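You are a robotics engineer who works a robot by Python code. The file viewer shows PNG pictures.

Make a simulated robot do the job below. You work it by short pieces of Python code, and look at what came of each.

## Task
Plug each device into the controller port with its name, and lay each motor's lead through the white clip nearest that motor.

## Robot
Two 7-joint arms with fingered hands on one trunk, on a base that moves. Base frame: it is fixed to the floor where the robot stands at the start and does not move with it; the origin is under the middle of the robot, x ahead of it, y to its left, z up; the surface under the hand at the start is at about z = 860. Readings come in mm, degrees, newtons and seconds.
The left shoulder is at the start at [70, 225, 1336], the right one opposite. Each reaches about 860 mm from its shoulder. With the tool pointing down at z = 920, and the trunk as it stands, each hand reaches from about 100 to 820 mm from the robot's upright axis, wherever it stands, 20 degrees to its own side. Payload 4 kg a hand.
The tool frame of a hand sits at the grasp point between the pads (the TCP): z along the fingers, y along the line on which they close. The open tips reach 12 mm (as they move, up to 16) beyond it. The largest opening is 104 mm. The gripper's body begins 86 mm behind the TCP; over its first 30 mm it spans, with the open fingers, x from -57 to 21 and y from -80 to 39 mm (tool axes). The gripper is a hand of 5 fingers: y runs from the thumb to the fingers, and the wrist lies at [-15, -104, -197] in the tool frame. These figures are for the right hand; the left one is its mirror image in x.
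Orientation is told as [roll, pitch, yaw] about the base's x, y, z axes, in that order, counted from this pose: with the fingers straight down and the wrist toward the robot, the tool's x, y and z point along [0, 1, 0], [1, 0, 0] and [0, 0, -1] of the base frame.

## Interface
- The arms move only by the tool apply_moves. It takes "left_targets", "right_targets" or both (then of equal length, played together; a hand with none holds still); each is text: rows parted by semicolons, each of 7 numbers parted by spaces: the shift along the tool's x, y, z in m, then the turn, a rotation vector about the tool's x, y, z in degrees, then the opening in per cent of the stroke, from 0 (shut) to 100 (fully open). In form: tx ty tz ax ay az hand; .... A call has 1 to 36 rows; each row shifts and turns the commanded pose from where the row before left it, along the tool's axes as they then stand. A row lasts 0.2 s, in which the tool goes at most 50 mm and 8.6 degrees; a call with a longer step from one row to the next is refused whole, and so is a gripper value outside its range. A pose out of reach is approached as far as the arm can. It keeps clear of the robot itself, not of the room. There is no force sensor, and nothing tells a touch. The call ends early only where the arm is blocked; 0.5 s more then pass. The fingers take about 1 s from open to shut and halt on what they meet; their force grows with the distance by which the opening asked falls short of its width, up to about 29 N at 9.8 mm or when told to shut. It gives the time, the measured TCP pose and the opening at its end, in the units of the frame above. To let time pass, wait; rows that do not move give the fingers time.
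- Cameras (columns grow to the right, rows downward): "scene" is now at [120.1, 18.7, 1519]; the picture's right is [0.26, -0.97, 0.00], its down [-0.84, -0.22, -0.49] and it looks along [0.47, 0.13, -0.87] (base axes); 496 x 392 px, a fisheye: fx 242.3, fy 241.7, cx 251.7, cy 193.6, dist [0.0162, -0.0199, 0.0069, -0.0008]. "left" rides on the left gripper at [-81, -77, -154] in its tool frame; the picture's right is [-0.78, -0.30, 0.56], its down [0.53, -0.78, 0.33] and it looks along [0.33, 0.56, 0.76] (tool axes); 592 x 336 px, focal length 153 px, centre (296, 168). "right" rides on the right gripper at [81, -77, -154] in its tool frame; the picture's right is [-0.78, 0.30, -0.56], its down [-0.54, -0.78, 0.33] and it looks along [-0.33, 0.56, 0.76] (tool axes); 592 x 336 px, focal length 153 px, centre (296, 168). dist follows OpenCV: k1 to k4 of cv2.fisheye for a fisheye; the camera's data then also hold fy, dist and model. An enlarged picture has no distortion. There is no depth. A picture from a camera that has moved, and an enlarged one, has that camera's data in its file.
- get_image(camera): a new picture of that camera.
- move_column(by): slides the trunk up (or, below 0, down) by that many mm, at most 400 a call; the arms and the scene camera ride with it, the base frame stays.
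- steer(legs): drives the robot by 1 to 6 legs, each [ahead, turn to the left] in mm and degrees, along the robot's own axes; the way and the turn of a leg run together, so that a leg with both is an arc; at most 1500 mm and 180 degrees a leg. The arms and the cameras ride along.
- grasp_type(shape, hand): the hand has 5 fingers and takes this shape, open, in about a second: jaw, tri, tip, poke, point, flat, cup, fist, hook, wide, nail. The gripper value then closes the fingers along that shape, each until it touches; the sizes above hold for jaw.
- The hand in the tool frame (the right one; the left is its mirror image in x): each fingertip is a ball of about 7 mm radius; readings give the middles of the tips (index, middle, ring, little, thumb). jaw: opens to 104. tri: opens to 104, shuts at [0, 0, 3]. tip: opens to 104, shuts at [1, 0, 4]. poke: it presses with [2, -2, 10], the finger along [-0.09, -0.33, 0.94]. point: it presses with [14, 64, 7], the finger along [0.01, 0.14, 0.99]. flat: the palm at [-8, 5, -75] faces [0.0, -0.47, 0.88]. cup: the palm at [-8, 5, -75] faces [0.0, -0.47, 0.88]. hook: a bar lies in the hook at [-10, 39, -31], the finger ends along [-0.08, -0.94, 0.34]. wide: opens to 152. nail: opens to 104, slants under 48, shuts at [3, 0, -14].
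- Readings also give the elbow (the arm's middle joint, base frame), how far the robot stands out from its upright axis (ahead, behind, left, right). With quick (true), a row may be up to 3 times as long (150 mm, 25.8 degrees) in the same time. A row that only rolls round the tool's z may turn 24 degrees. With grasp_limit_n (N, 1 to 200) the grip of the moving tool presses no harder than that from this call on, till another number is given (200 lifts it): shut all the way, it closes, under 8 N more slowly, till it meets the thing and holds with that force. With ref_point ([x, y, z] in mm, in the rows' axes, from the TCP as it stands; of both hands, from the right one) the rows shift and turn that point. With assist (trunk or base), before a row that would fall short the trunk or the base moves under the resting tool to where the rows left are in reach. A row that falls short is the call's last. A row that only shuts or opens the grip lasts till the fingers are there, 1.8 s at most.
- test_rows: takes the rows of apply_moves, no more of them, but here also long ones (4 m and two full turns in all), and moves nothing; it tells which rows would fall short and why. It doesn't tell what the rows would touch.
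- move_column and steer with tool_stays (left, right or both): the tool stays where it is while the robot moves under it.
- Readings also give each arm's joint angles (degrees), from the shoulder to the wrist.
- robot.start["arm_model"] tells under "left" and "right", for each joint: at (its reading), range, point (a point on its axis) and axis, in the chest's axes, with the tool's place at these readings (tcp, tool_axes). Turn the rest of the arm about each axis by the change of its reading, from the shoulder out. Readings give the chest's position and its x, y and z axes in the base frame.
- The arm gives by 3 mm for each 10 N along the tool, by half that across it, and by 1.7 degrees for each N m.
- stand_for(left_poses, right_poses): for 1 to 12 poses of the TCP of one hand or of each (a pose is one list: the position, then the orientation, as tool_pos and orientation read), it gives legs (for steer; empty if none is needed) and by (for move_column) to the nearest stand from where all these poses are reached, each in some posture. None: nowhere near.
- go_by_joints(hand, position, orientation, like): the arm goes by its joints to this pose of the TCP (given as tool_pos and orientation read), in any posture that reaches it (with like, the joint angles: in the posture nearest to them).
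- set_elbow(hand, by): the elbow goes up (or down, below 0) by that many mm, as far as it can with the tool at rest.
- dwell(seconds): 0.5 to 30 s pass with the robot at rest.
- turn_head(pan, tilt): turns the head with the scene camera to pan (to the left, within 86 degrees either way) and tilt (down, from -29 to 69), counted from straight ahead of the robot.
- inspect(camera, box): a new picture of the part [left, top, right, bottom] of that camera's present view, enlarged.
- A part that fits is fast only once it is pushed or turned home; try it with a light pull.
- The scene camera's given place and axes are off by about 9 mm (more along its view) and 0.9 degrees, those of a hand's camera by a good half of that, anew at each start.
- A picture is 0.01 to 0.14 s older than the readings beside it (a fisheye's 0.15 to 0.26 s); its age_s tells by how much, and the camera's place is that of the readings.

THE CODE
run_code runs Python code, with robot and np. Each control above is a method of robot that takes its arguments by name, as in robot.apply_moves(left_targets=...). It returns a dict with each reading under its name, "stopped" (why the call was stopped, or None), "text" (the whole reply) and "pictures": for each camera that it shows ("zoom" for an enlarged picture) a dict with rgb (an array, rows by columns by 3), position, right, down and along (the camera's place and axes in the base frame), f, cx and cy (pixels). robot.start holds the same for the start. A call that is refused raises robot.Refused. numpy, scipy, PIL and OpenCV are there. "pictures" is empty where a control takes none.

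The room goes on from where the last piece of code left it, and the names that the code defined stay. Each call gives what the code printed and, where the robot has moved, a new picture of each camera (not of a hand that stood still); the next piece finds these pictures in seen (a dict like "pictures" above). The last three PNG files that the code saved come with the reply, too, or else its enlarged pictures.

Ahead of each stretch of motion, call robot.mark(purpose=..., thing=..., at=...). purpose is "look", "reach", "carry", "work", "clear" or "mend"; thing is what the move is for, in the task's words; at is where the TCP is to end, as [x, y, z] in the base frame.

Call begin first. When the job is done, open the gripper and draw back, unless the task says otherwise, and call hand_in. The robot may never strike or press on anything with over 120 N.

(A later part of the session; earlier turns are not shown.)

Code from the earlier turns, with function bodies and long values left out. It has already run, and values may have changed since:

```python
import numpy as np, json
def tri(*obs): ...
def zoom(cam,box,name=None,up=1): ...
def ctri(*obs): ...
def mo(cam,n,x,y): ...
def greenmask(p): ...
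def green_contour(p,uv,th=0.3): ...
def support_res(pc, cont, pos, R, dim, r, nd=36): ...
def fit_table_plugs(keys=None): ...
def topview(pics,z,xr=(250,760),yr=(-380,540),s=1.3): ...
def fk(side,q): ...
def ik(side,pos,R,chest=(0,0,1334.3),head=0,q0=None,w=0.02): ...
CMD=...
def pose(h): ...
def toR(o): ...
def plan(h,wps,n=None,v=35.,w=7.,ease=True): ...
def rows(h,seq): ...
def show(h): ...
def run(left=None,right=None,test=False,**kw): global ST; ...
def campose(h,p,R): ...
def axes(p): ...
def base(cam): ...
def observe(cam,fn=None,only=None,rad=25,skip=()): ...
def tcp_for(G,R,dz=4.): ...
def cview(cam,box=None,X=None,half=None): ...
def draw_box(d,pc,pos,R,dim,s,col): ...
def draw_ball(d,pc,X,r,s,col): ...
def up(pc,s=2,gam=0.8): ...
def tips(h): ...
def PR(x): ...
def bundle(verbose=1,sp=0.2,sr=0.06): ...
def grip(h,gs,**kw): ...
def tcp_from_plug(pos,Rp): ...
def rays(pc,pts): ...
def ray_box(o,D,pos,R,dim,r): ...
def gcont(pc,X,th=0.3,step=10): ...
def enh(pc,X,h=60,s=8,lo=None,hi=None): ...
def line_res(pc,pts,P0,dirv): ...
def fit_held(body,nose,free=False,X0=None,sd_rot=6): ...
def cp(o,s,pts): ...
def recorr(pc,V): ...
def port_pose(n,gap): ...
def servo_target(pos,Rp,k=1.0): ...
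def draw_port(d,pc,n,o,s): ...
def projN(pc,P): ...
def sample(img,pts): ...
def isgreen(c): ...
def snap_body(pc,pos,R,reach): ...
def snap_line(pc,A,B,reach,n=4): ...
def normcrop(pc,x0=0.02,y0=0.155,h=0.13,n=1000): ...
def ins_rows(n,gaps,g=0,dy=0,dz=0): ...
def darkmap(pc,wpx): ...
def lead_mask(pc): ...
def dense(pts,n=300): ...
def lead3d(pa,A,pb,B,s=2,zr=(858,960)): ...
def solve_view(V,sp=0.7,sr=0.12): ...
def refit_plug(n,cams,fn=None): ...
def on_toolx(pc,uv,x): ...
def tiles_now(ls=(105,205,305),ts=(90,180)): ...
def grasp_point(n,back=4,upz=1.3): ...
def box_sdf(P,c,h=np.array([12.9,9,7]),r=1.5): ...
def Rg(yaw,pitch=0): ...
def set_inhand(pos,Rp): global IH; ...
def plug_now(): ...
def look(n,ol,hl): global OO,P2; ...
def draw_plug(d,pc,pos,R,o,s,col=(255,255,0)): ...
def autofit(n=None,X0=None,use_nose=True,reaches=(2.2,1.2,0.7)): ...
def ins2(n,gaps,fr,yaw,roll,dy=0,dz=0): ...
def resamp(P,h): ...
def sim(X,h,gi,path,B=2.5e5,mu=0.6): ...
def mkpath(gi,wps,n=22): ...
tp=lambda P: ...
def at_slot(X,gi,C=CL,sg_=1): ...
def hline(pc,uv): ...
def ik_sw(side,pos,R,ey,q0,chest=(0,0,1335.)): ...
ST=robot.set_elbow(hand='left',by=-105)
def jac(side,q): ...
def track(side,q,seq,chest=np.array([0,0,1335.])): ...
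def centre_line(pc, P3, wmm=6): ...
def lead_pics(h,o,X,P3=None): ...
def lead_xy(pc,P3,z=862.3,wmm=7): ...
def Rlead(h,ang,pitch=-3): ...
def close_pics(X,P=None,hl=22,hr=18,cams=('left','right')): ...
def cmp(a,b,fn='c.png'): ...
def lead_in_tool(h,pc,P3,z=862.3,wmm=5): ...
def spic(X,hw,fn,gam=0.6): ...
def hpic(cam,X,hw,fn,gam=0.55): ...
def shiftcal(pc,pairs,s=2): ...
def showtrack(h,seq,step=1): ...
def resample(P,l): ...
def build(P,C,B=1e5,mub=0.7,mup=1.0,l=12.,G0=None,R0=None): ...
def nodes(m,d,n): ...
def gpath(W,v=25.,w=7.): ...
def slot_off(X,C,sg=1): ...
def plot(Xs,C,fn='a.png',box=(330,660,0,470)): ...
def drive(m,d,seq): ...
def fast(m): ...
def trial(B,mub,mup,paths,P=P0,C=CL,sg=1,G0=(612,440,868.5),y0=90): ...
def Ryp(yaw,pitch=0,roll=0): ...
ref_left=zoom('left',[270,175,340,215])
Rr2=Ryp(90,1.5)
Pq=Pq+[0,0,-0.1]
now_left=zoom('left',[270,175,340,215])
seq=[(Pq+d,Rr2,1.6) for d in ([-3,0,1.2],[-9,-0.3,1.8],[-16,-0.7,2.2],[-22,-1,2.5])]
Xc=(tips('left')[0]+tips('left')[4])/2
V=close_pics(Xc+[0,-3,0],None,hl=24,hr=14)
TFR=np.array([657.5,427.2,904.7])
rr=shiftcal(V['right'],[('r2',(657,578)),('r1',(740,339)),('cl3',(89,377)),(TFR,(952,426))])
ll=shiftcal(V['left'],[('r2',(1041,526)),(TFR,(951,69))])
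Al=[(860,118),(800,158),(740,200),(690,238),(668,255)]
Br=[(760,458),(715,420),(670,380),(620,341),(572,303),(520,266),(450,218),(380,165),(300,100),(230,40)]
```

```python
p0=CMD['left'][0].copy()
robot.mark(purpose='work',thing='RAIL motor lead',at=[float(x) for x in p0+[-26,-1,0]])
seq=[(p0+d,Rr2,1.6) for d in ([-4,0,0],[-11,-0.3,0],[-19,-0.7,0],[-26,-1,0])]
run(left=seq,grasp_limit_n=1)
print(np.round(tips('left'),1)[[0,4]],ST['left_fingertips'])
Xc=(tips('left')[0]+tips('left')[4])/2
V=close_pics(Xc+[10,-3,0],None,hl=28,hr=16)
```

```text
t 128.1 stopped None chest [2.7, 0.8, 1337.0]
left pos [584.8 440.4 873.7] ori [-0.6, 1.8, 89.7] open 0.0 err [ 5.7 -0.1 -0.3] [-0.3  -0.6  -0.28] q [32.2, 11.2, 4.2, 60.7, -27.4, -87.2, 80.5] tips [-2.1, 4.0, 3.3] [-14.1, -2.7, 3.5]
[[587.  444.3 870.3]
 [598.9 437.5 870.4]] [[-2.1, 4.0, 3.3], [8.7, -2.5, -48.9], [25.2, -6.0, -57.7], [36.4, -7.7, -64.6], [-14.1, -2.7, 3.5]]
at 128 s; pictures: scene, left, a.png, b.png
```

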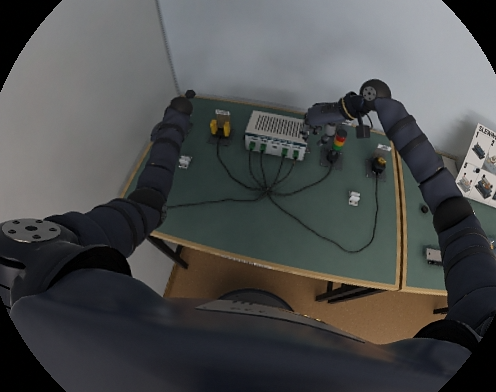

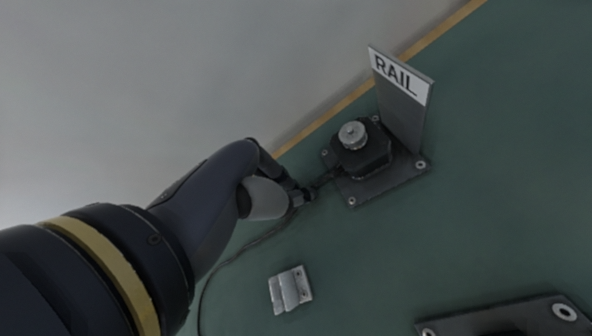

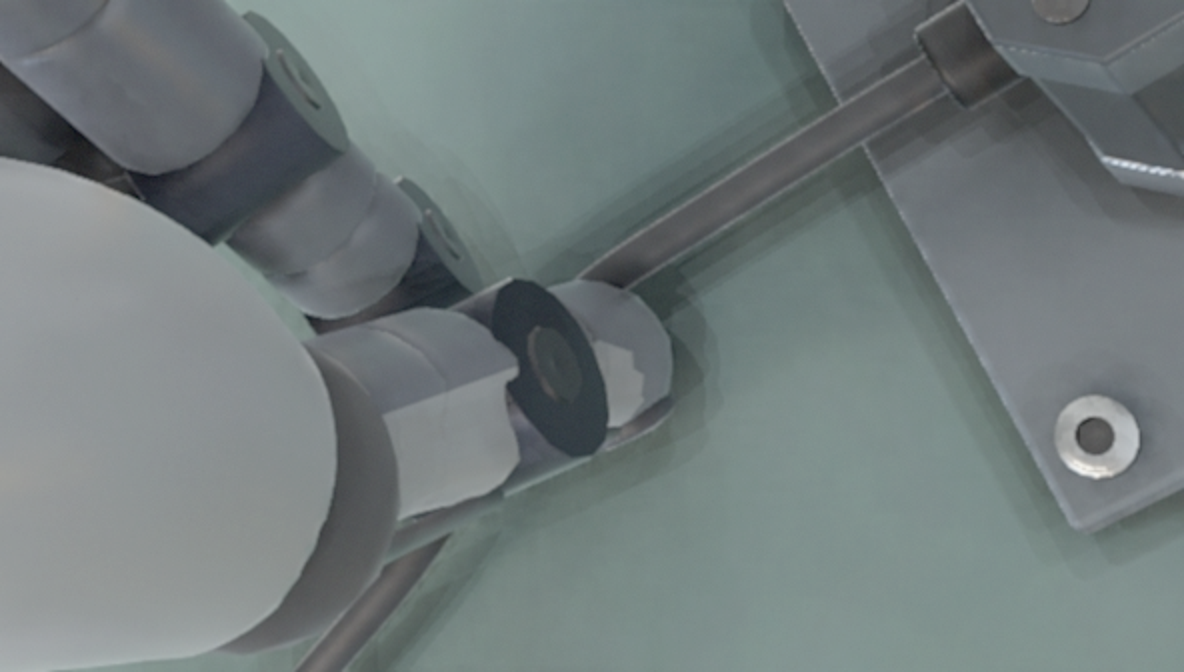

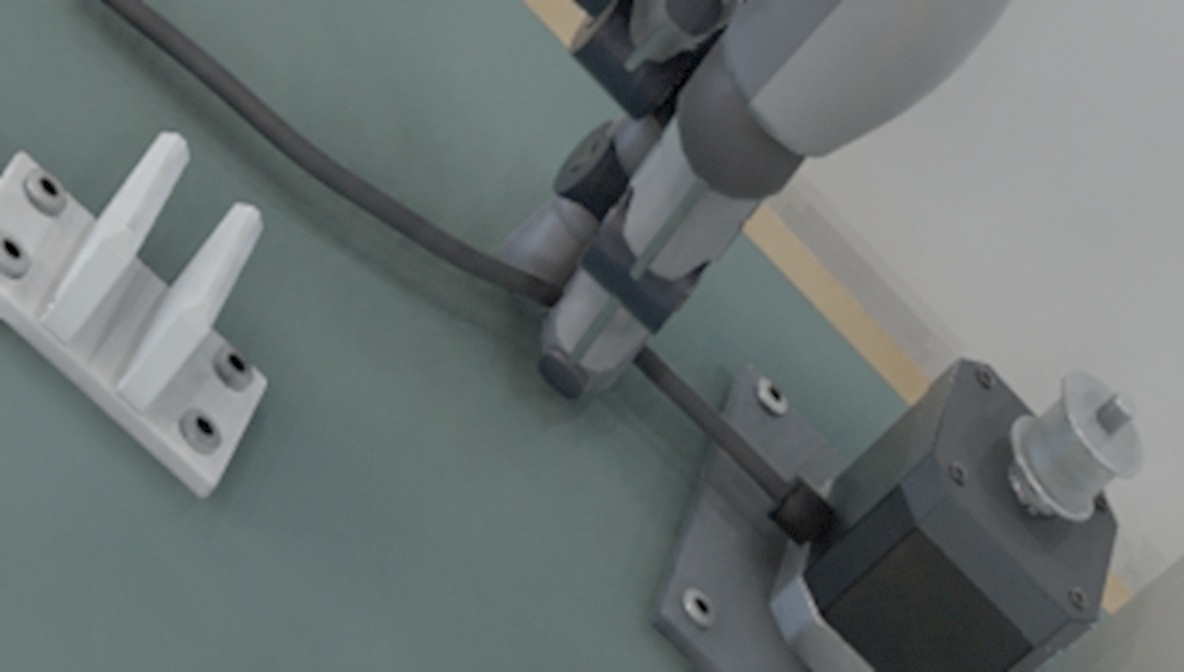

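```python
p0=CMD['left'][0].copy()
robot.mark(purpose='mend',thing='RAIL motor lead',at=[float(x) for x in p0+[13,0,0]])
seq=[(p0+d,Rr2,1.6) for d in ([4,0,0],[9,0,0],[13,0,0])]
run(left=seq)
print(np.round(tips('left'),1)[[0,4]],ST['left_fingertips'])
Xc=(tips('left')[0]+tips('left')[4])/2
V=close_pics(Xc+[10,-3,0],None,hl=28,hr=16)
sp=spic(Xc,12,'c.png')
```

```text
t 129.3 stopped None chest [-1.3, -0.8, 1336.0]
left pos [589.9 440.7 871.6] ori [0.2, 1.6, 90.1] open 0.0 err [-2.2  0.2 -2.4] [-0.1   0.2   0.09] q [34.6, 11.2, 3.9, 56.3, -27.9, -86.4, 81.2] tips [-2.1, 4.0, 3.3] [-10.9, -2.7, 2.8]
[[592.  444.6 868.2]
 [600.8 437.9 868.8]] [[-2.1, 4.0, 3.3], [8.7, -2.5, -48.9], [23.8, -7.2, -56.7], [36.4, -7.7, -64.6], [-10.9, -2.7, 2.8]]
at 129 s; pictures: scene, left, a.png, b.png, c.png
```

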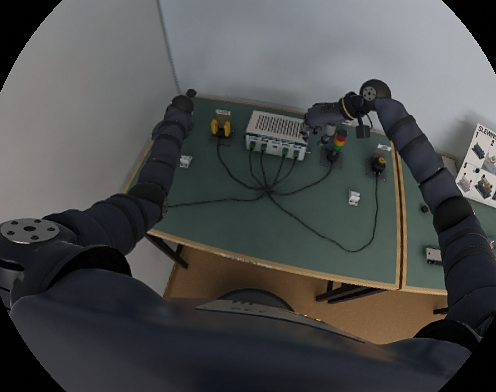

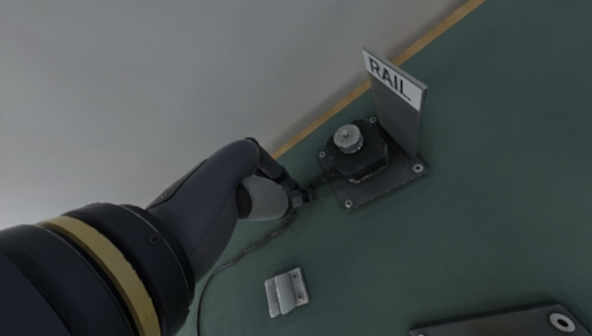

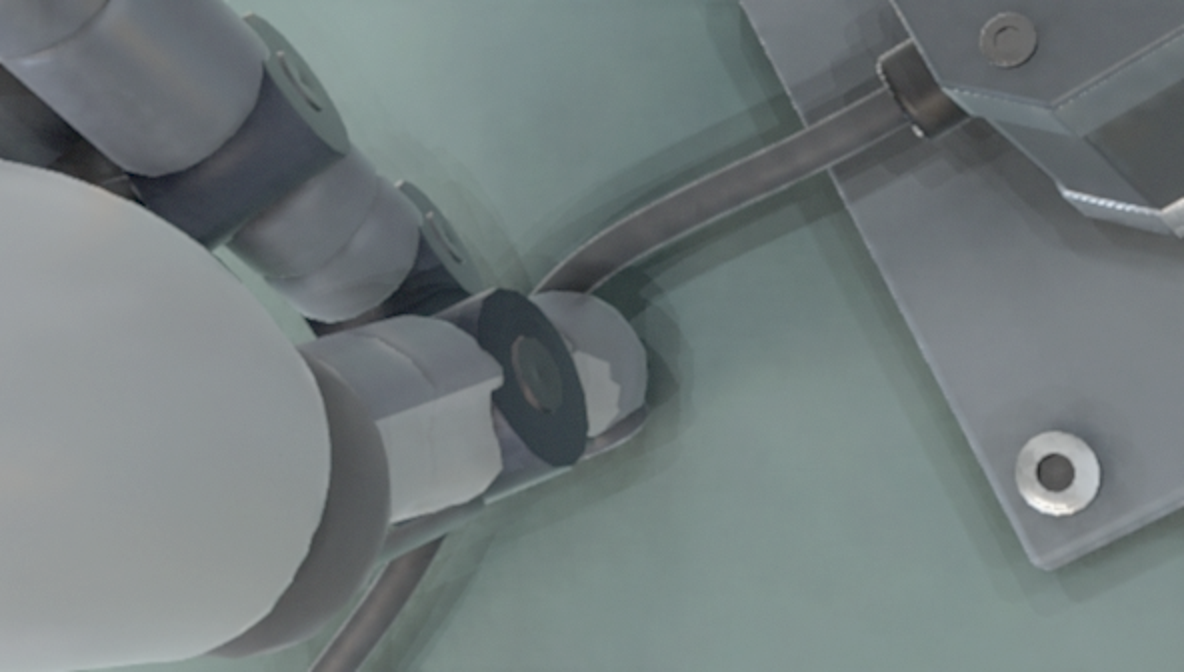

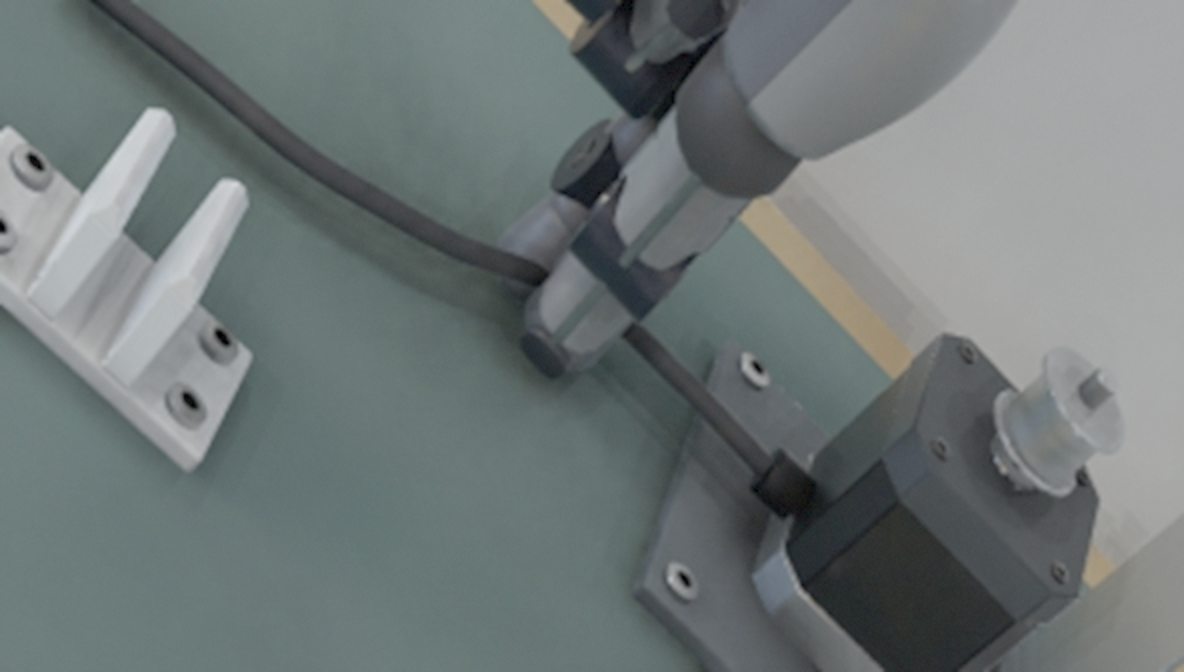

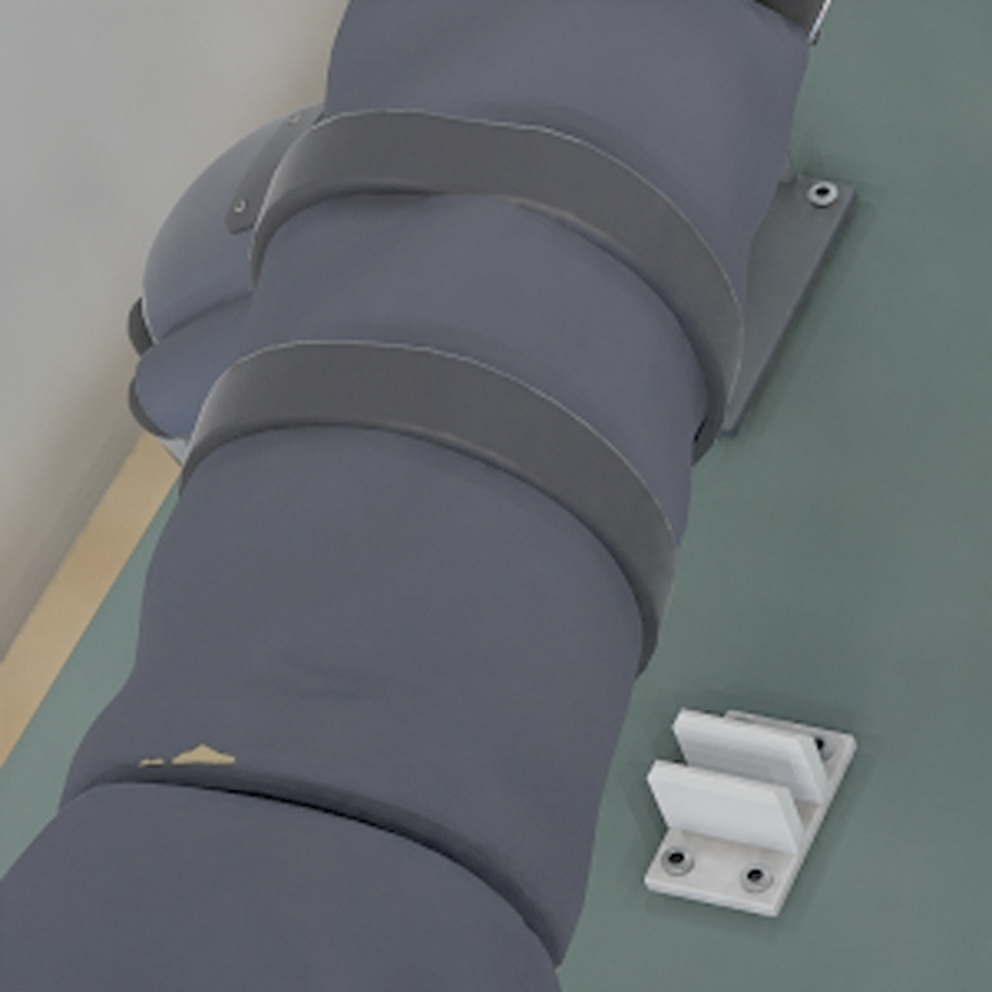

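```python
rr=shiftcal(V['right'],[('r2',(681,580)),('r1',(754,369)),('cl3',(186,403)),(TFR,(938,447))])
ll=shiftcal(V['left'],[('r2',(1057,472)),(TFR,(1007,39))])
Al=[(890,105),(820,148),(750,183),(680,212),(620,243),(580,271),(560,290)]
Br=[(765,468),(720,420),(670,370),(628,330),(585,292),(545,272),(500,262),(450,243),(400,217),(340,180),(280,137),(200,75),(110,5)]
print(np.round(lead3d(ll,Al,rr,Br,zr=(860,890)),1))
print(np.round(lead3d(ll,[(420,555),(385,598),(335,665)],rr,Br,zr=(860,890)),1))
for pc,fn in ((ll,'a.png'),(rr,'b.png')):
    im,d=up(pc,2,0.5);t=tips('left');draw_ball(d,pc,t[0],7,2,(255,0,0));draw_ball(d,pc,t[4],8.3,2,(255,0,0));im.save(fn)
print(tri((ll,568/2,365/2),(rr,573/2,325/2)))
```

```text
shift [[-7.3, 1.0], [-6.8, 1.2], [-7.9, 1.2], [-6.5, 0.6]]
shift [[6.7, -2.0], [7.5, -4.0]]
[[642.3 442.6 872.5   0.3]
 [634.7 442.4 872.8   0.5]
 [627.1 443.2 872.5   0.4]
 [619.2 444.9 871.5   0.1]
 [611.9 445.8 870.8   0.2]
 [606.7 445.4 870.8   0.1]
 [604.1 444.7 871.    0.6]]
[[578.3 428.4 869.5   0.3]
 [571.9 426.8 868.    0.3]
 [563.5 423.3 867.5   0.3]]
(array([601.7, 437.6, 869.2]), [0.6, 0.6])
at 129 s; pictures: a.png, b.png
```

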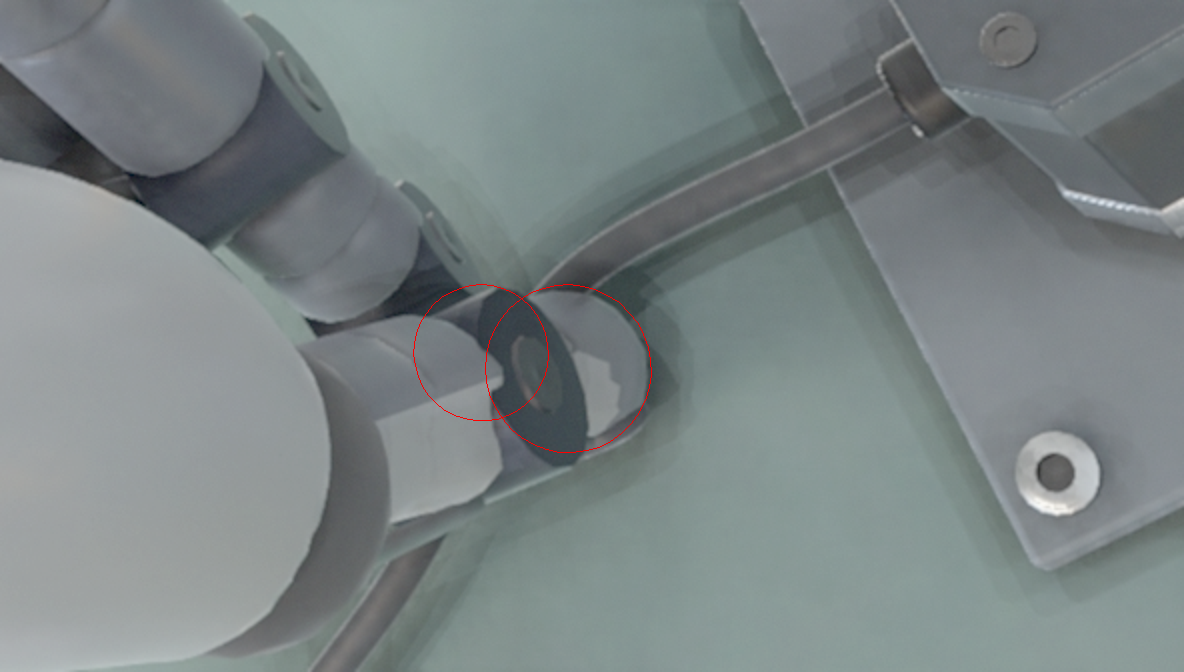

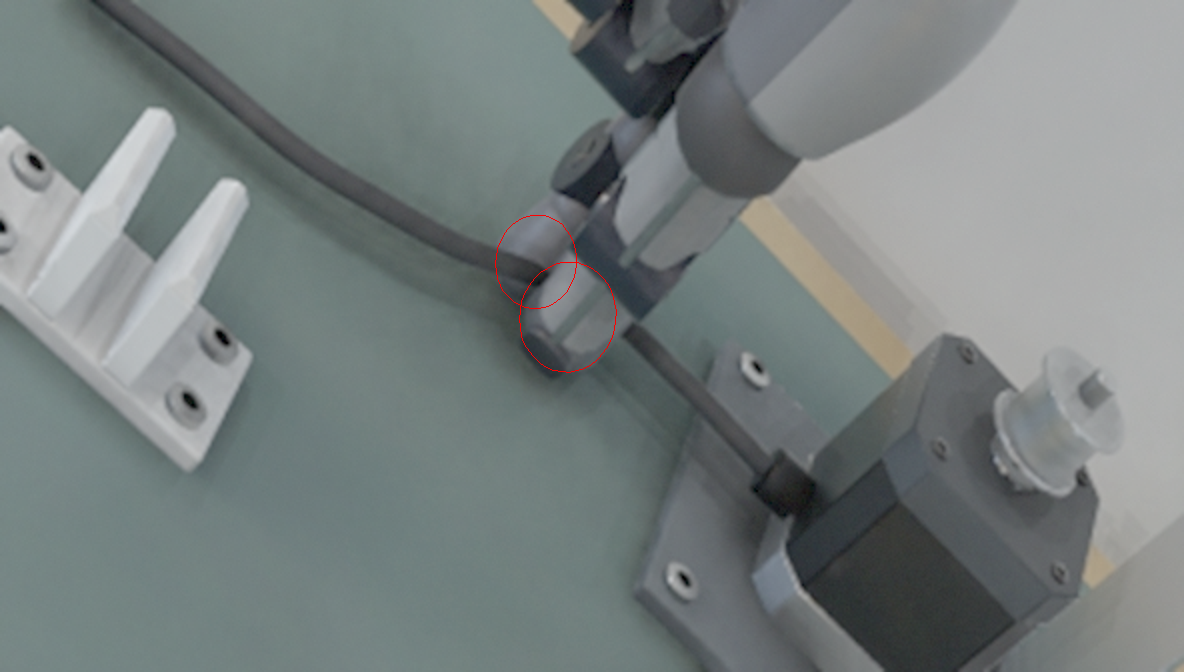

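```python
grip('left',[0,3.0,3.0])
print(np.round(tips('left'),1)[[0,4]],ST['left_fingertips'])
Xc=(tips('left')[0]+tips('left')[4])/2
V=close_pics(Xc+[10,-3,0],None,hl=28,hr=16)
```

```text
t 131.0 stopped None chest [2.6, -1.3, 1335.2]
left pos [597.8 440.3 872.9] ori [-0.4, 1.7, 89.7] open 6.1 err [ 5.7 -0.2 -1.1] [-0.2  -0.4  -0.29] q [35.2, 11.1, 3.8, 55.9, -27.9, -85.8, 81.4] tips [-0.9, 10.2, 4.2] [-2.4, -8.7, 2.6]
[[598.8 450.4 868.4]
 [600.2 431.5 870.6]] [[-0.9, 10.2, 4.2], [8.4, -2.9, -47.3], [24.7, -7.6, -55.1], [36.4, -8.6, -62.3], [-2.4, -8.7, 2.6]]
at 131 s; pictures: scene, left, a.png, b.png
```

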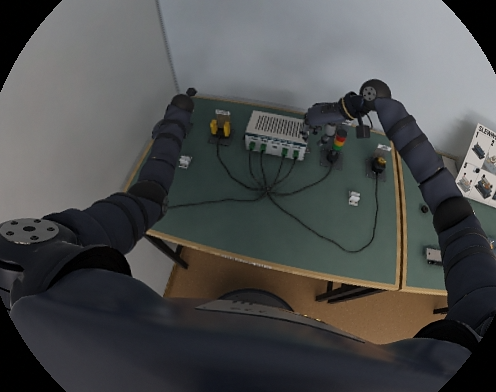

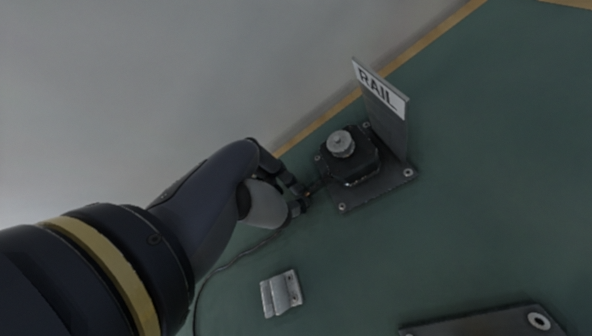

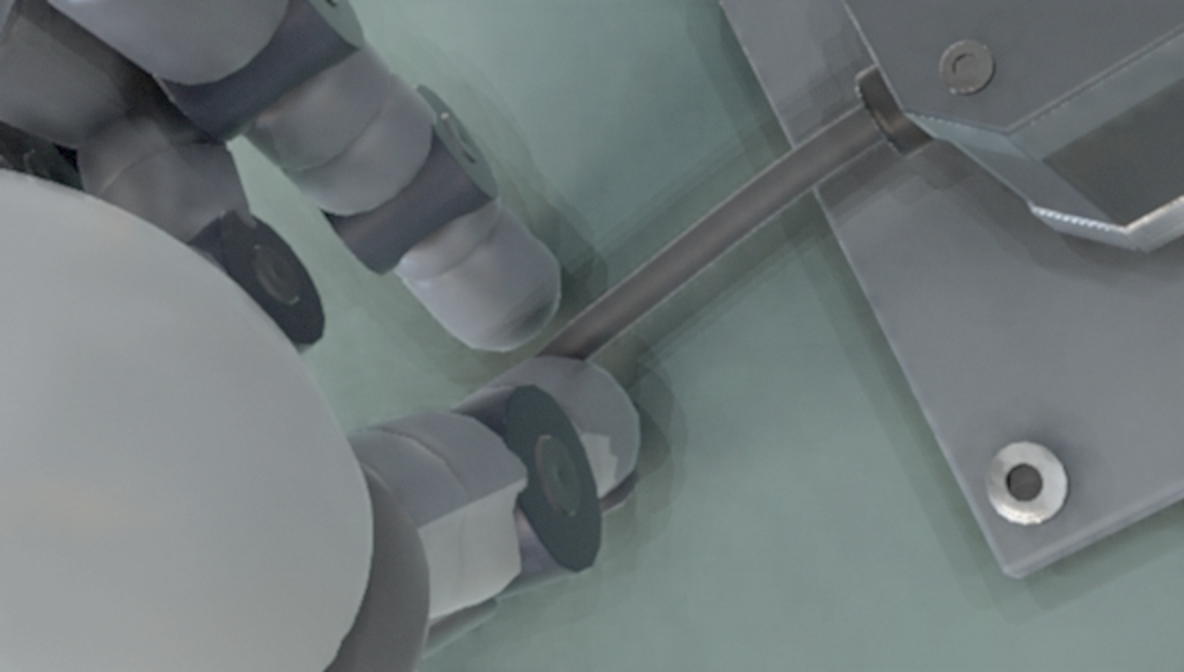

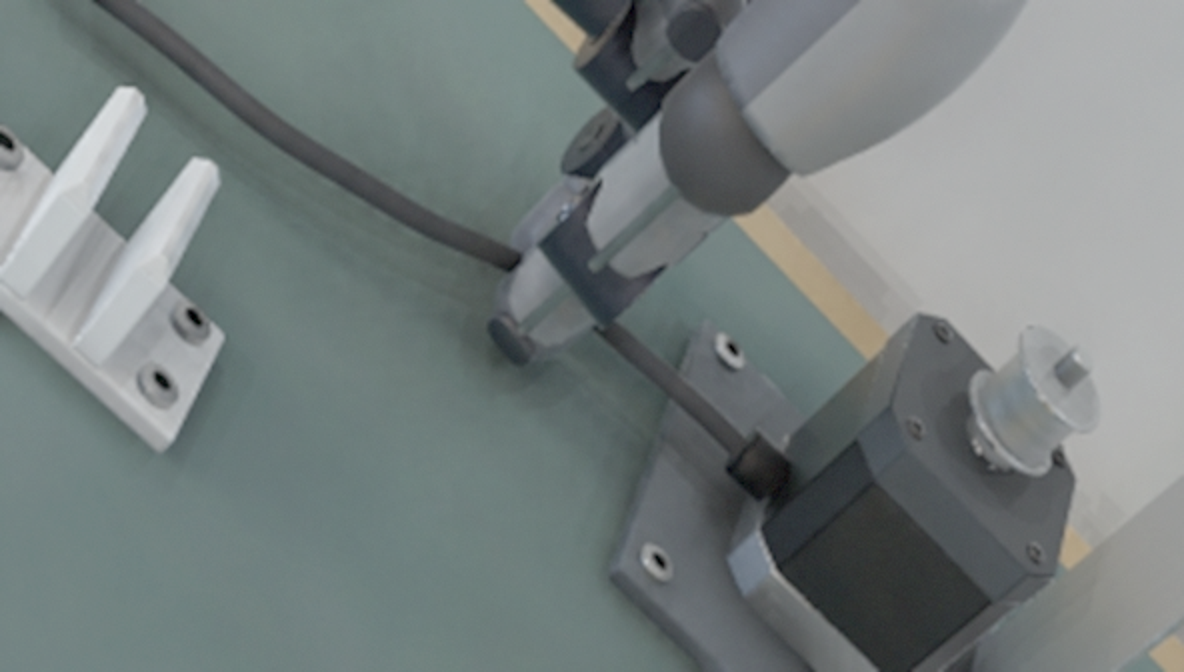

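```python
rr=shiftcal(V['right'],[('r2',(657,562)),('r1',(729,351)),('cl3',(158,385)),(TFR,(914,427))])
ll=shiftcal(V['left'],[('r2',(1026,482)),(TFR,(966,66))])
Al=[(870,122),(800,168),(720,225),(650,280),(600,320),(570,345)]
Br=[(738,448),(690,400),(640,358),(603,326),(560,290),(515,260),(470,243),(420,218),(360,183),(280,133),(200,77),(115,5)]
print(np.round(lead3d(ll,Al,rr,Br,zr=(860,890)),1))
print('thumb',tri((ll,562/2,435/2),(rr,540/2,310/2)))
V2=close_pics(Xc,None,hl=14,hr=9)
pw=hpic('left',np.array([560,425,865.]),60,'c.png')
print(ST['text'])
```

```text
shift [[-7.0, -2.9], [-7.1, -2.4], [-8.3, -2.5], [-6.5, -3.8]]
shift [[7.7, -2.6], [8.2, -3.4]]
[[642.5 442.2 872.8   0.6]
 [634.5 441.9 872.8   0.2]
 [624.7 441.3 872.2   0.5]
 [615.7 440.2 872.    0.5]
 [609.2 439.2 872.2   0.3]
 [605.2 438.5 872.2   0.4]]
thumb (array([600.4, 431.2, 870.9]), [0.1, 0.1])
time: 131.0
left_tool_pos: [597.8, 440.3, 872.9]
left_orientation: [-0.4, 1.7, 89.7]
left_opening: 6.1
left_shape: tip
left_fingertips: [[-0.9, 10.2, 4.2], [8.4, -2.9, -47.3], [24.7, -7.6, -55.1], [36.4, -8.6, -62.3], [-2.4, -8.7, 2.6]]
left_joint angles: [35.2, 11.1, 3.8, 55.9, -27.9, -85.8, 81.4]
left_elbow: [272.7, 288.6, 1084.7]
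right_tool_pos: [586.8, -37.1, 1021.4]
right_orientation: [-3.2, 0.4, 86.4]
right_opening: 18.5
right_shape: tip
right_fingertips: [[0.6, 17.0, 3.9], [-8.2, -4.1, -46.5], [-24.8, -6.8, -56.1], [-36.1, -8.4, -61.7], [-0.4, -17.6, 2.5]]
right_joint angles: [57.4, 21.4, -55.5, 75.3, 79.2, -72.3, -47.8]
right_elbow: [340.0, -330.1, 1178.7]
left joints allow a turn about the tool's z of: [150.0, -30.0]
trunk travel left (down, up): [-831.0, 109.0]
robot x, y, heading: [1.4, -2.6, -0.2]
stands out: [645.0, 270.0, 487.0, 411.0]
chest position: [2.6, -1.3, 1335.2]
chest axes: [[1.0, -0.0017, -0.002], [0.0017, 1.0, -0.0002], [0.002, 0.0002, 1.0]]
head pan, tilt: [14.8, 60.6]
at 131 s; pictures: a.png, b.png, c.png
```

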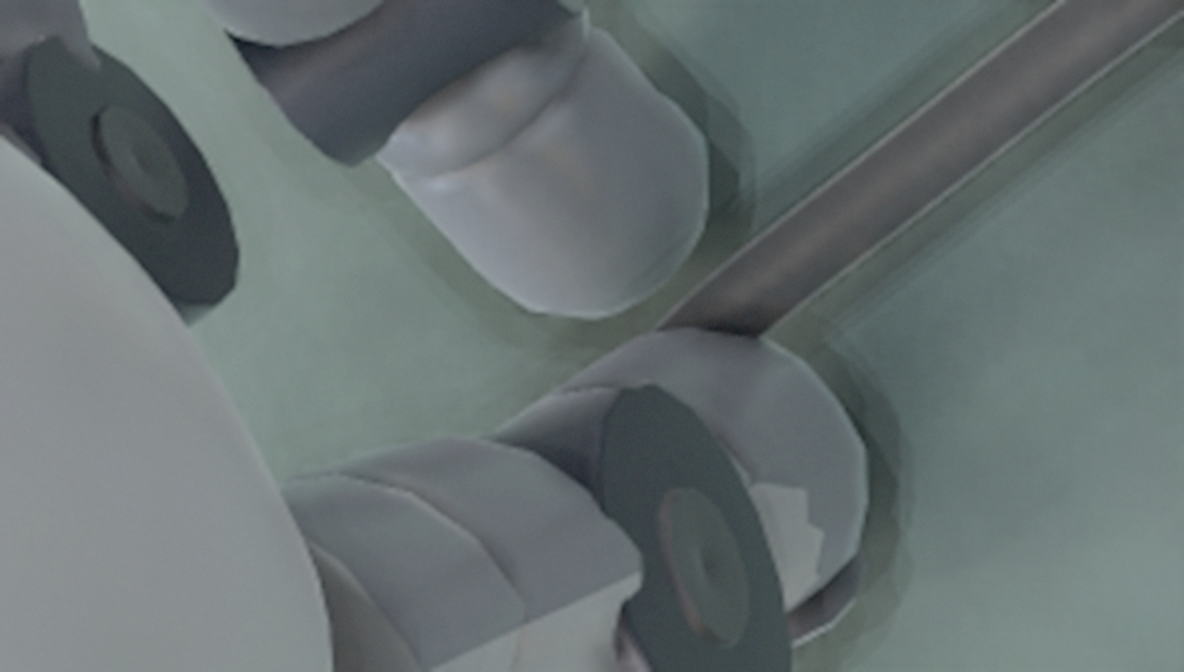

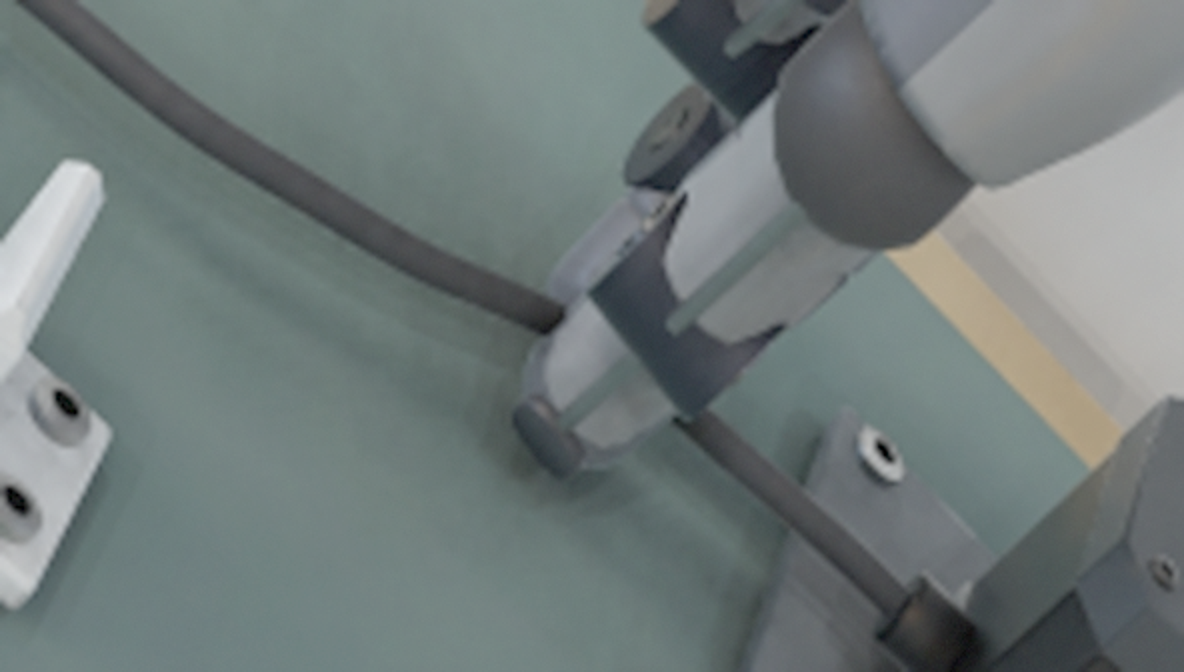

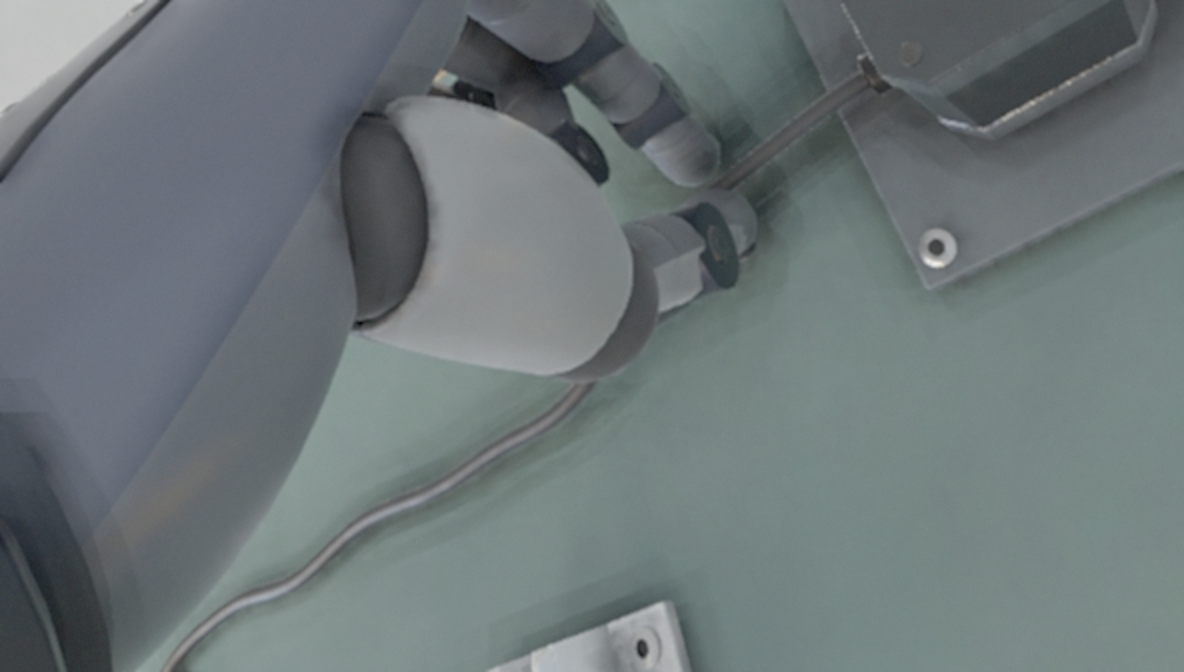

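```python
p0=CMD['left'][0].copy()
seq=[(p0+d,Rr2,g) for d,g in (([4,0,0.7],9),([8,0.5,1.2],9))]
run(left=seq)
print(np.round(tips('left'),1)[[0,4]],ST['left_fingertips'])
Xc=(tips('left')[0]+tips('left')[4])/2
V=close_pics(Xc+[10,-3,0],None,hl=28,hr=16)
```

```text
t 131.9 stopped None chest [2.3, -1.0, 1335.1]
left pos [603.6 442.1 872.7] ori [-0.3, 1.6, 90.1] open 11.2 err [ 3.5  1.1 -2.5] [-0.1  -0.3   0.11] q [36.8, 11.1, 3.6, 53.4, -28.2, -85.2, 81.9] tips [-0.6, 11.5, 3.7] [2.5, -13.6, 3.0]
[[604.2 453.5 868.7]
 [601.1 428.4 870.1]] [[-0.6, 11.5, 3.7], [8.4, -2.9, -47.3], [24.7, -7.6, -55.1], [36.4, -8.6, -62.3], [2.5, -13.6, 3.0]]
at 132 s; pictures: scene, left, a.png, b.png
```

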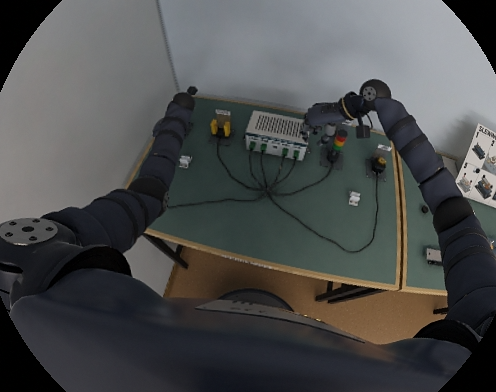

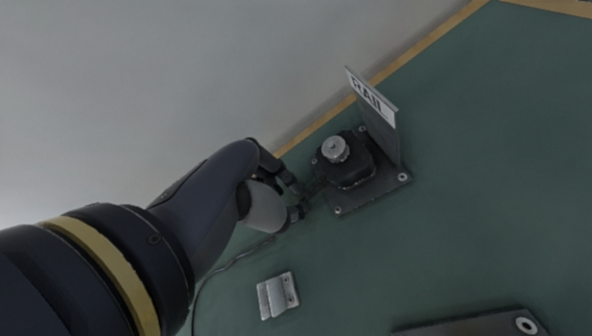

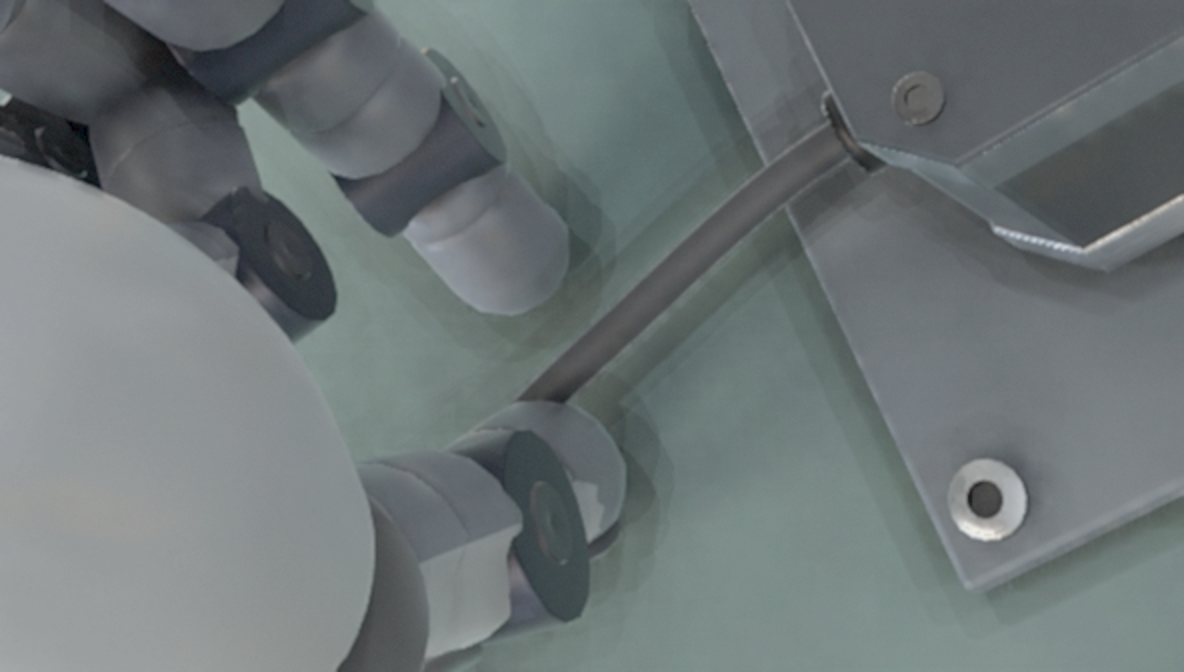

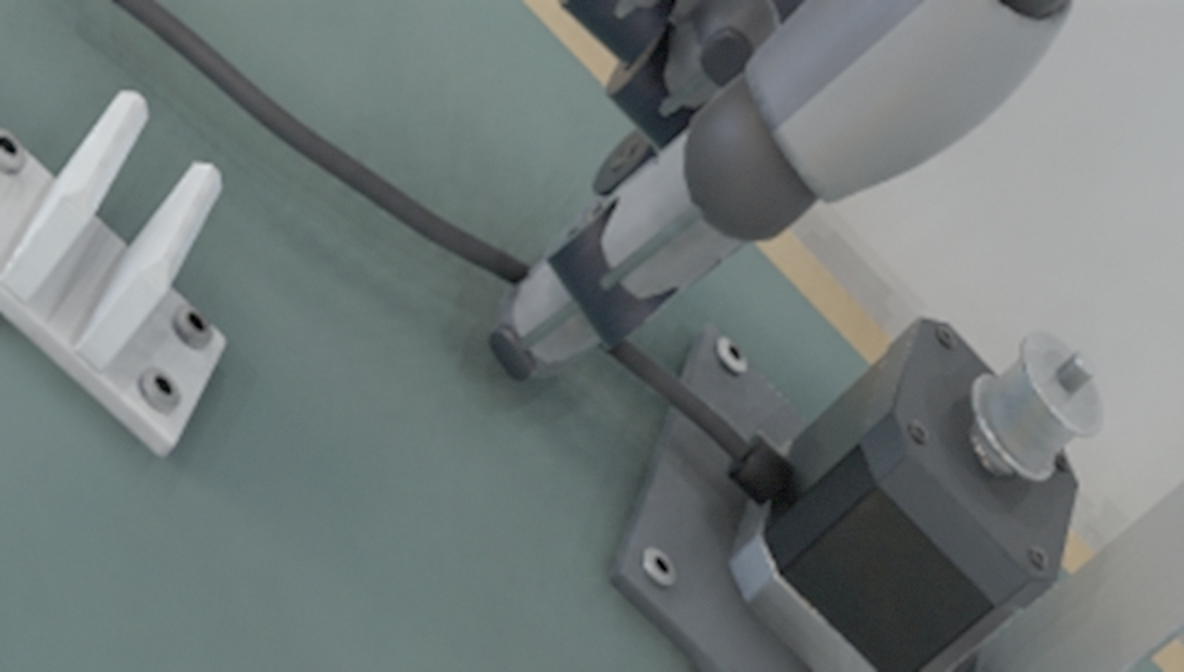

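```python
p0=CMD['left'][0].copy()
seq=[(p0+d,Rr2,g) for d,g in (([0,0,4],13),([0,0,9],13))]
run(left=seq)
print(np.round(tips('left'),1)[[0,4]],ST['left_fingertips'])
Xc=(tips('left')[0]+tips('left')[4])/2
V=close_pics(Xc+[10,-3,-3],None,hl=28,hr=16)
```

```text
t 132.8 stopped None chest [2.7, 1.5, 1336.0]
left pos [603.7 441.6 880. ] ori [-0.2, 1.6, 90.2] open 13.8 err [ 3.6  0.6 -4.2] [-0.1  -0.2   0.21] q [36.8, 11.1, 3.7, 54.7, -28.2, -86.4, 81.2] tips [-0.8, 14.3, 3.6] [0.4, -16.3, 2.8]
[[604.5 455.8 876. ]
 [603.4 425.2 877.7]] [[-0.8, 14.3, 3.6], [8.4, -2.9, -47.3], [24.7, -7.6, -55.1], [36.4, -8.6, -62.3], [0.4, -16.3, 2.8]]
at 133 s; pictures: scene, left, a.png, b.png
```

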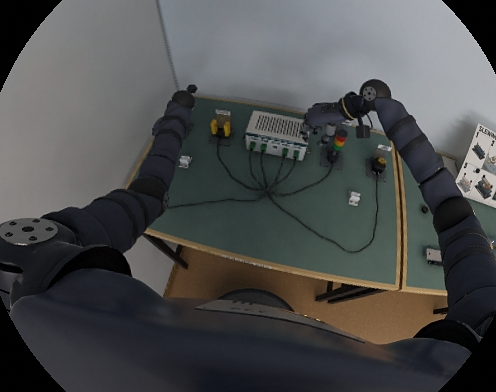

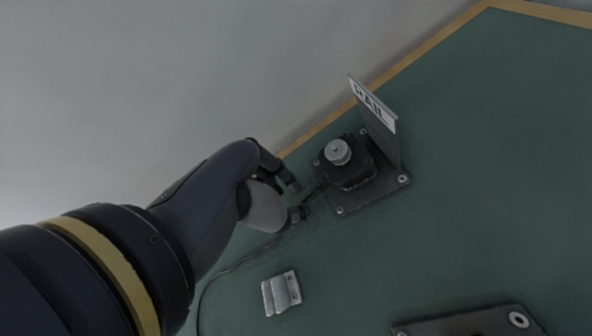

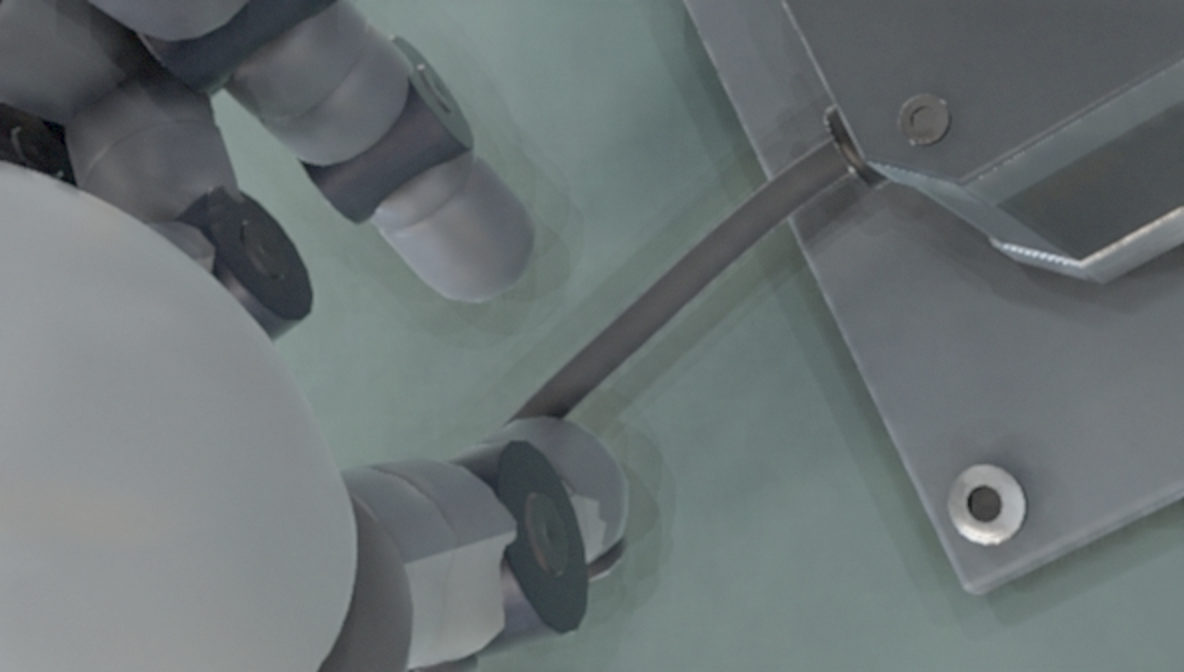

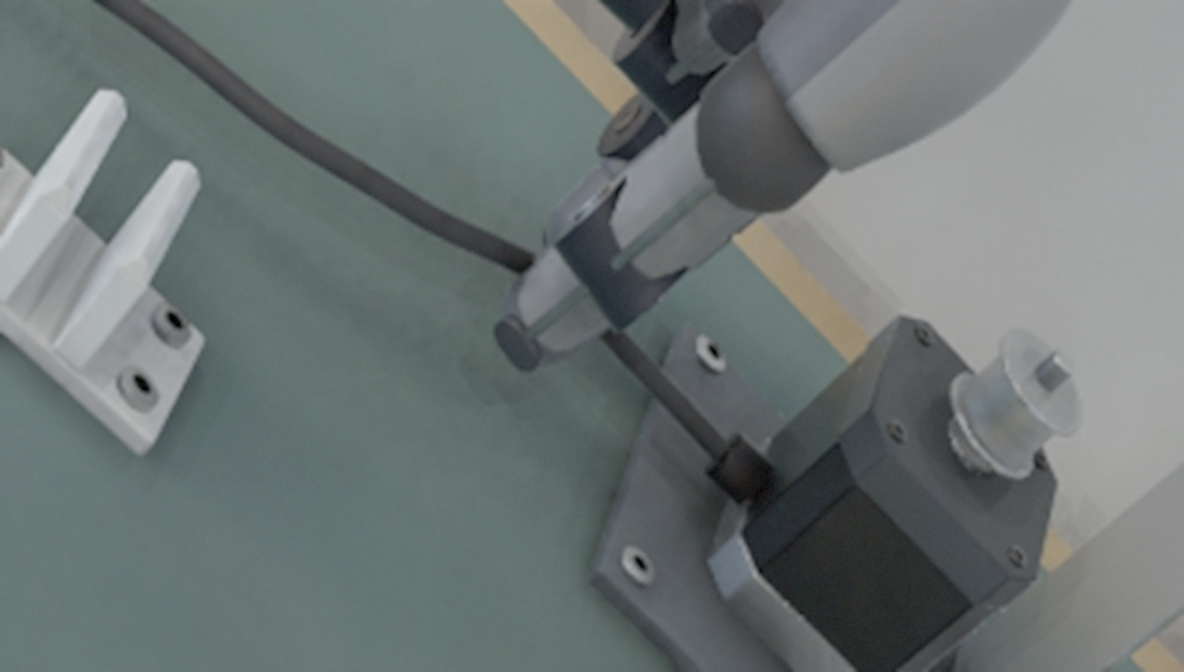

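```python
p0=CMD['left'][0].copy()
robot.mark(purpose='mend',thing='RAIL motor lead',at=[float(x) for x in p0+[8,-14,23]])
seq=[(p0+d,Rr2,13) for d in ([5,-3,5],[8,-7,11],[9,-11,17],[8,-14,23])]
run(left=seq)
print(np.round(tips('left'),1)[[0,4]],ST['left_fingertips'])
Xc=(tips('left')[0]+tips('left')[4])/2
V=close_pics(Xc+[10,3,-10],None,hl=32,hr=18)
```

```text
t 134.2 stopped None chest [1.5, 0.2, 1336.8]
left pos [607.5 427.  905.9] ori [0.1, 1.8, 89.9] open 14.4 err [-0.6 -0.  -1.3] [-0.3  0.1 -0.1] q [38.0, 10.0, 3.1, 57.5, -28.9, -90.6, 79.9] tips [-0.8, 14.3, 3.6] [-0.6, -14.9, 2.7]
[[608.3 441.2 901.9]
 [608.1 412.  903.7]] [[-0.8, 14.3, 3.6], [8.4, -2.9, -47.3], [24.7, -7.6, -55.1], [36.4, -8.6, -62.3], [-0.6, -14.9, 2.7]]
at 134 s; pictures: scene, left, a.png, b.png
```

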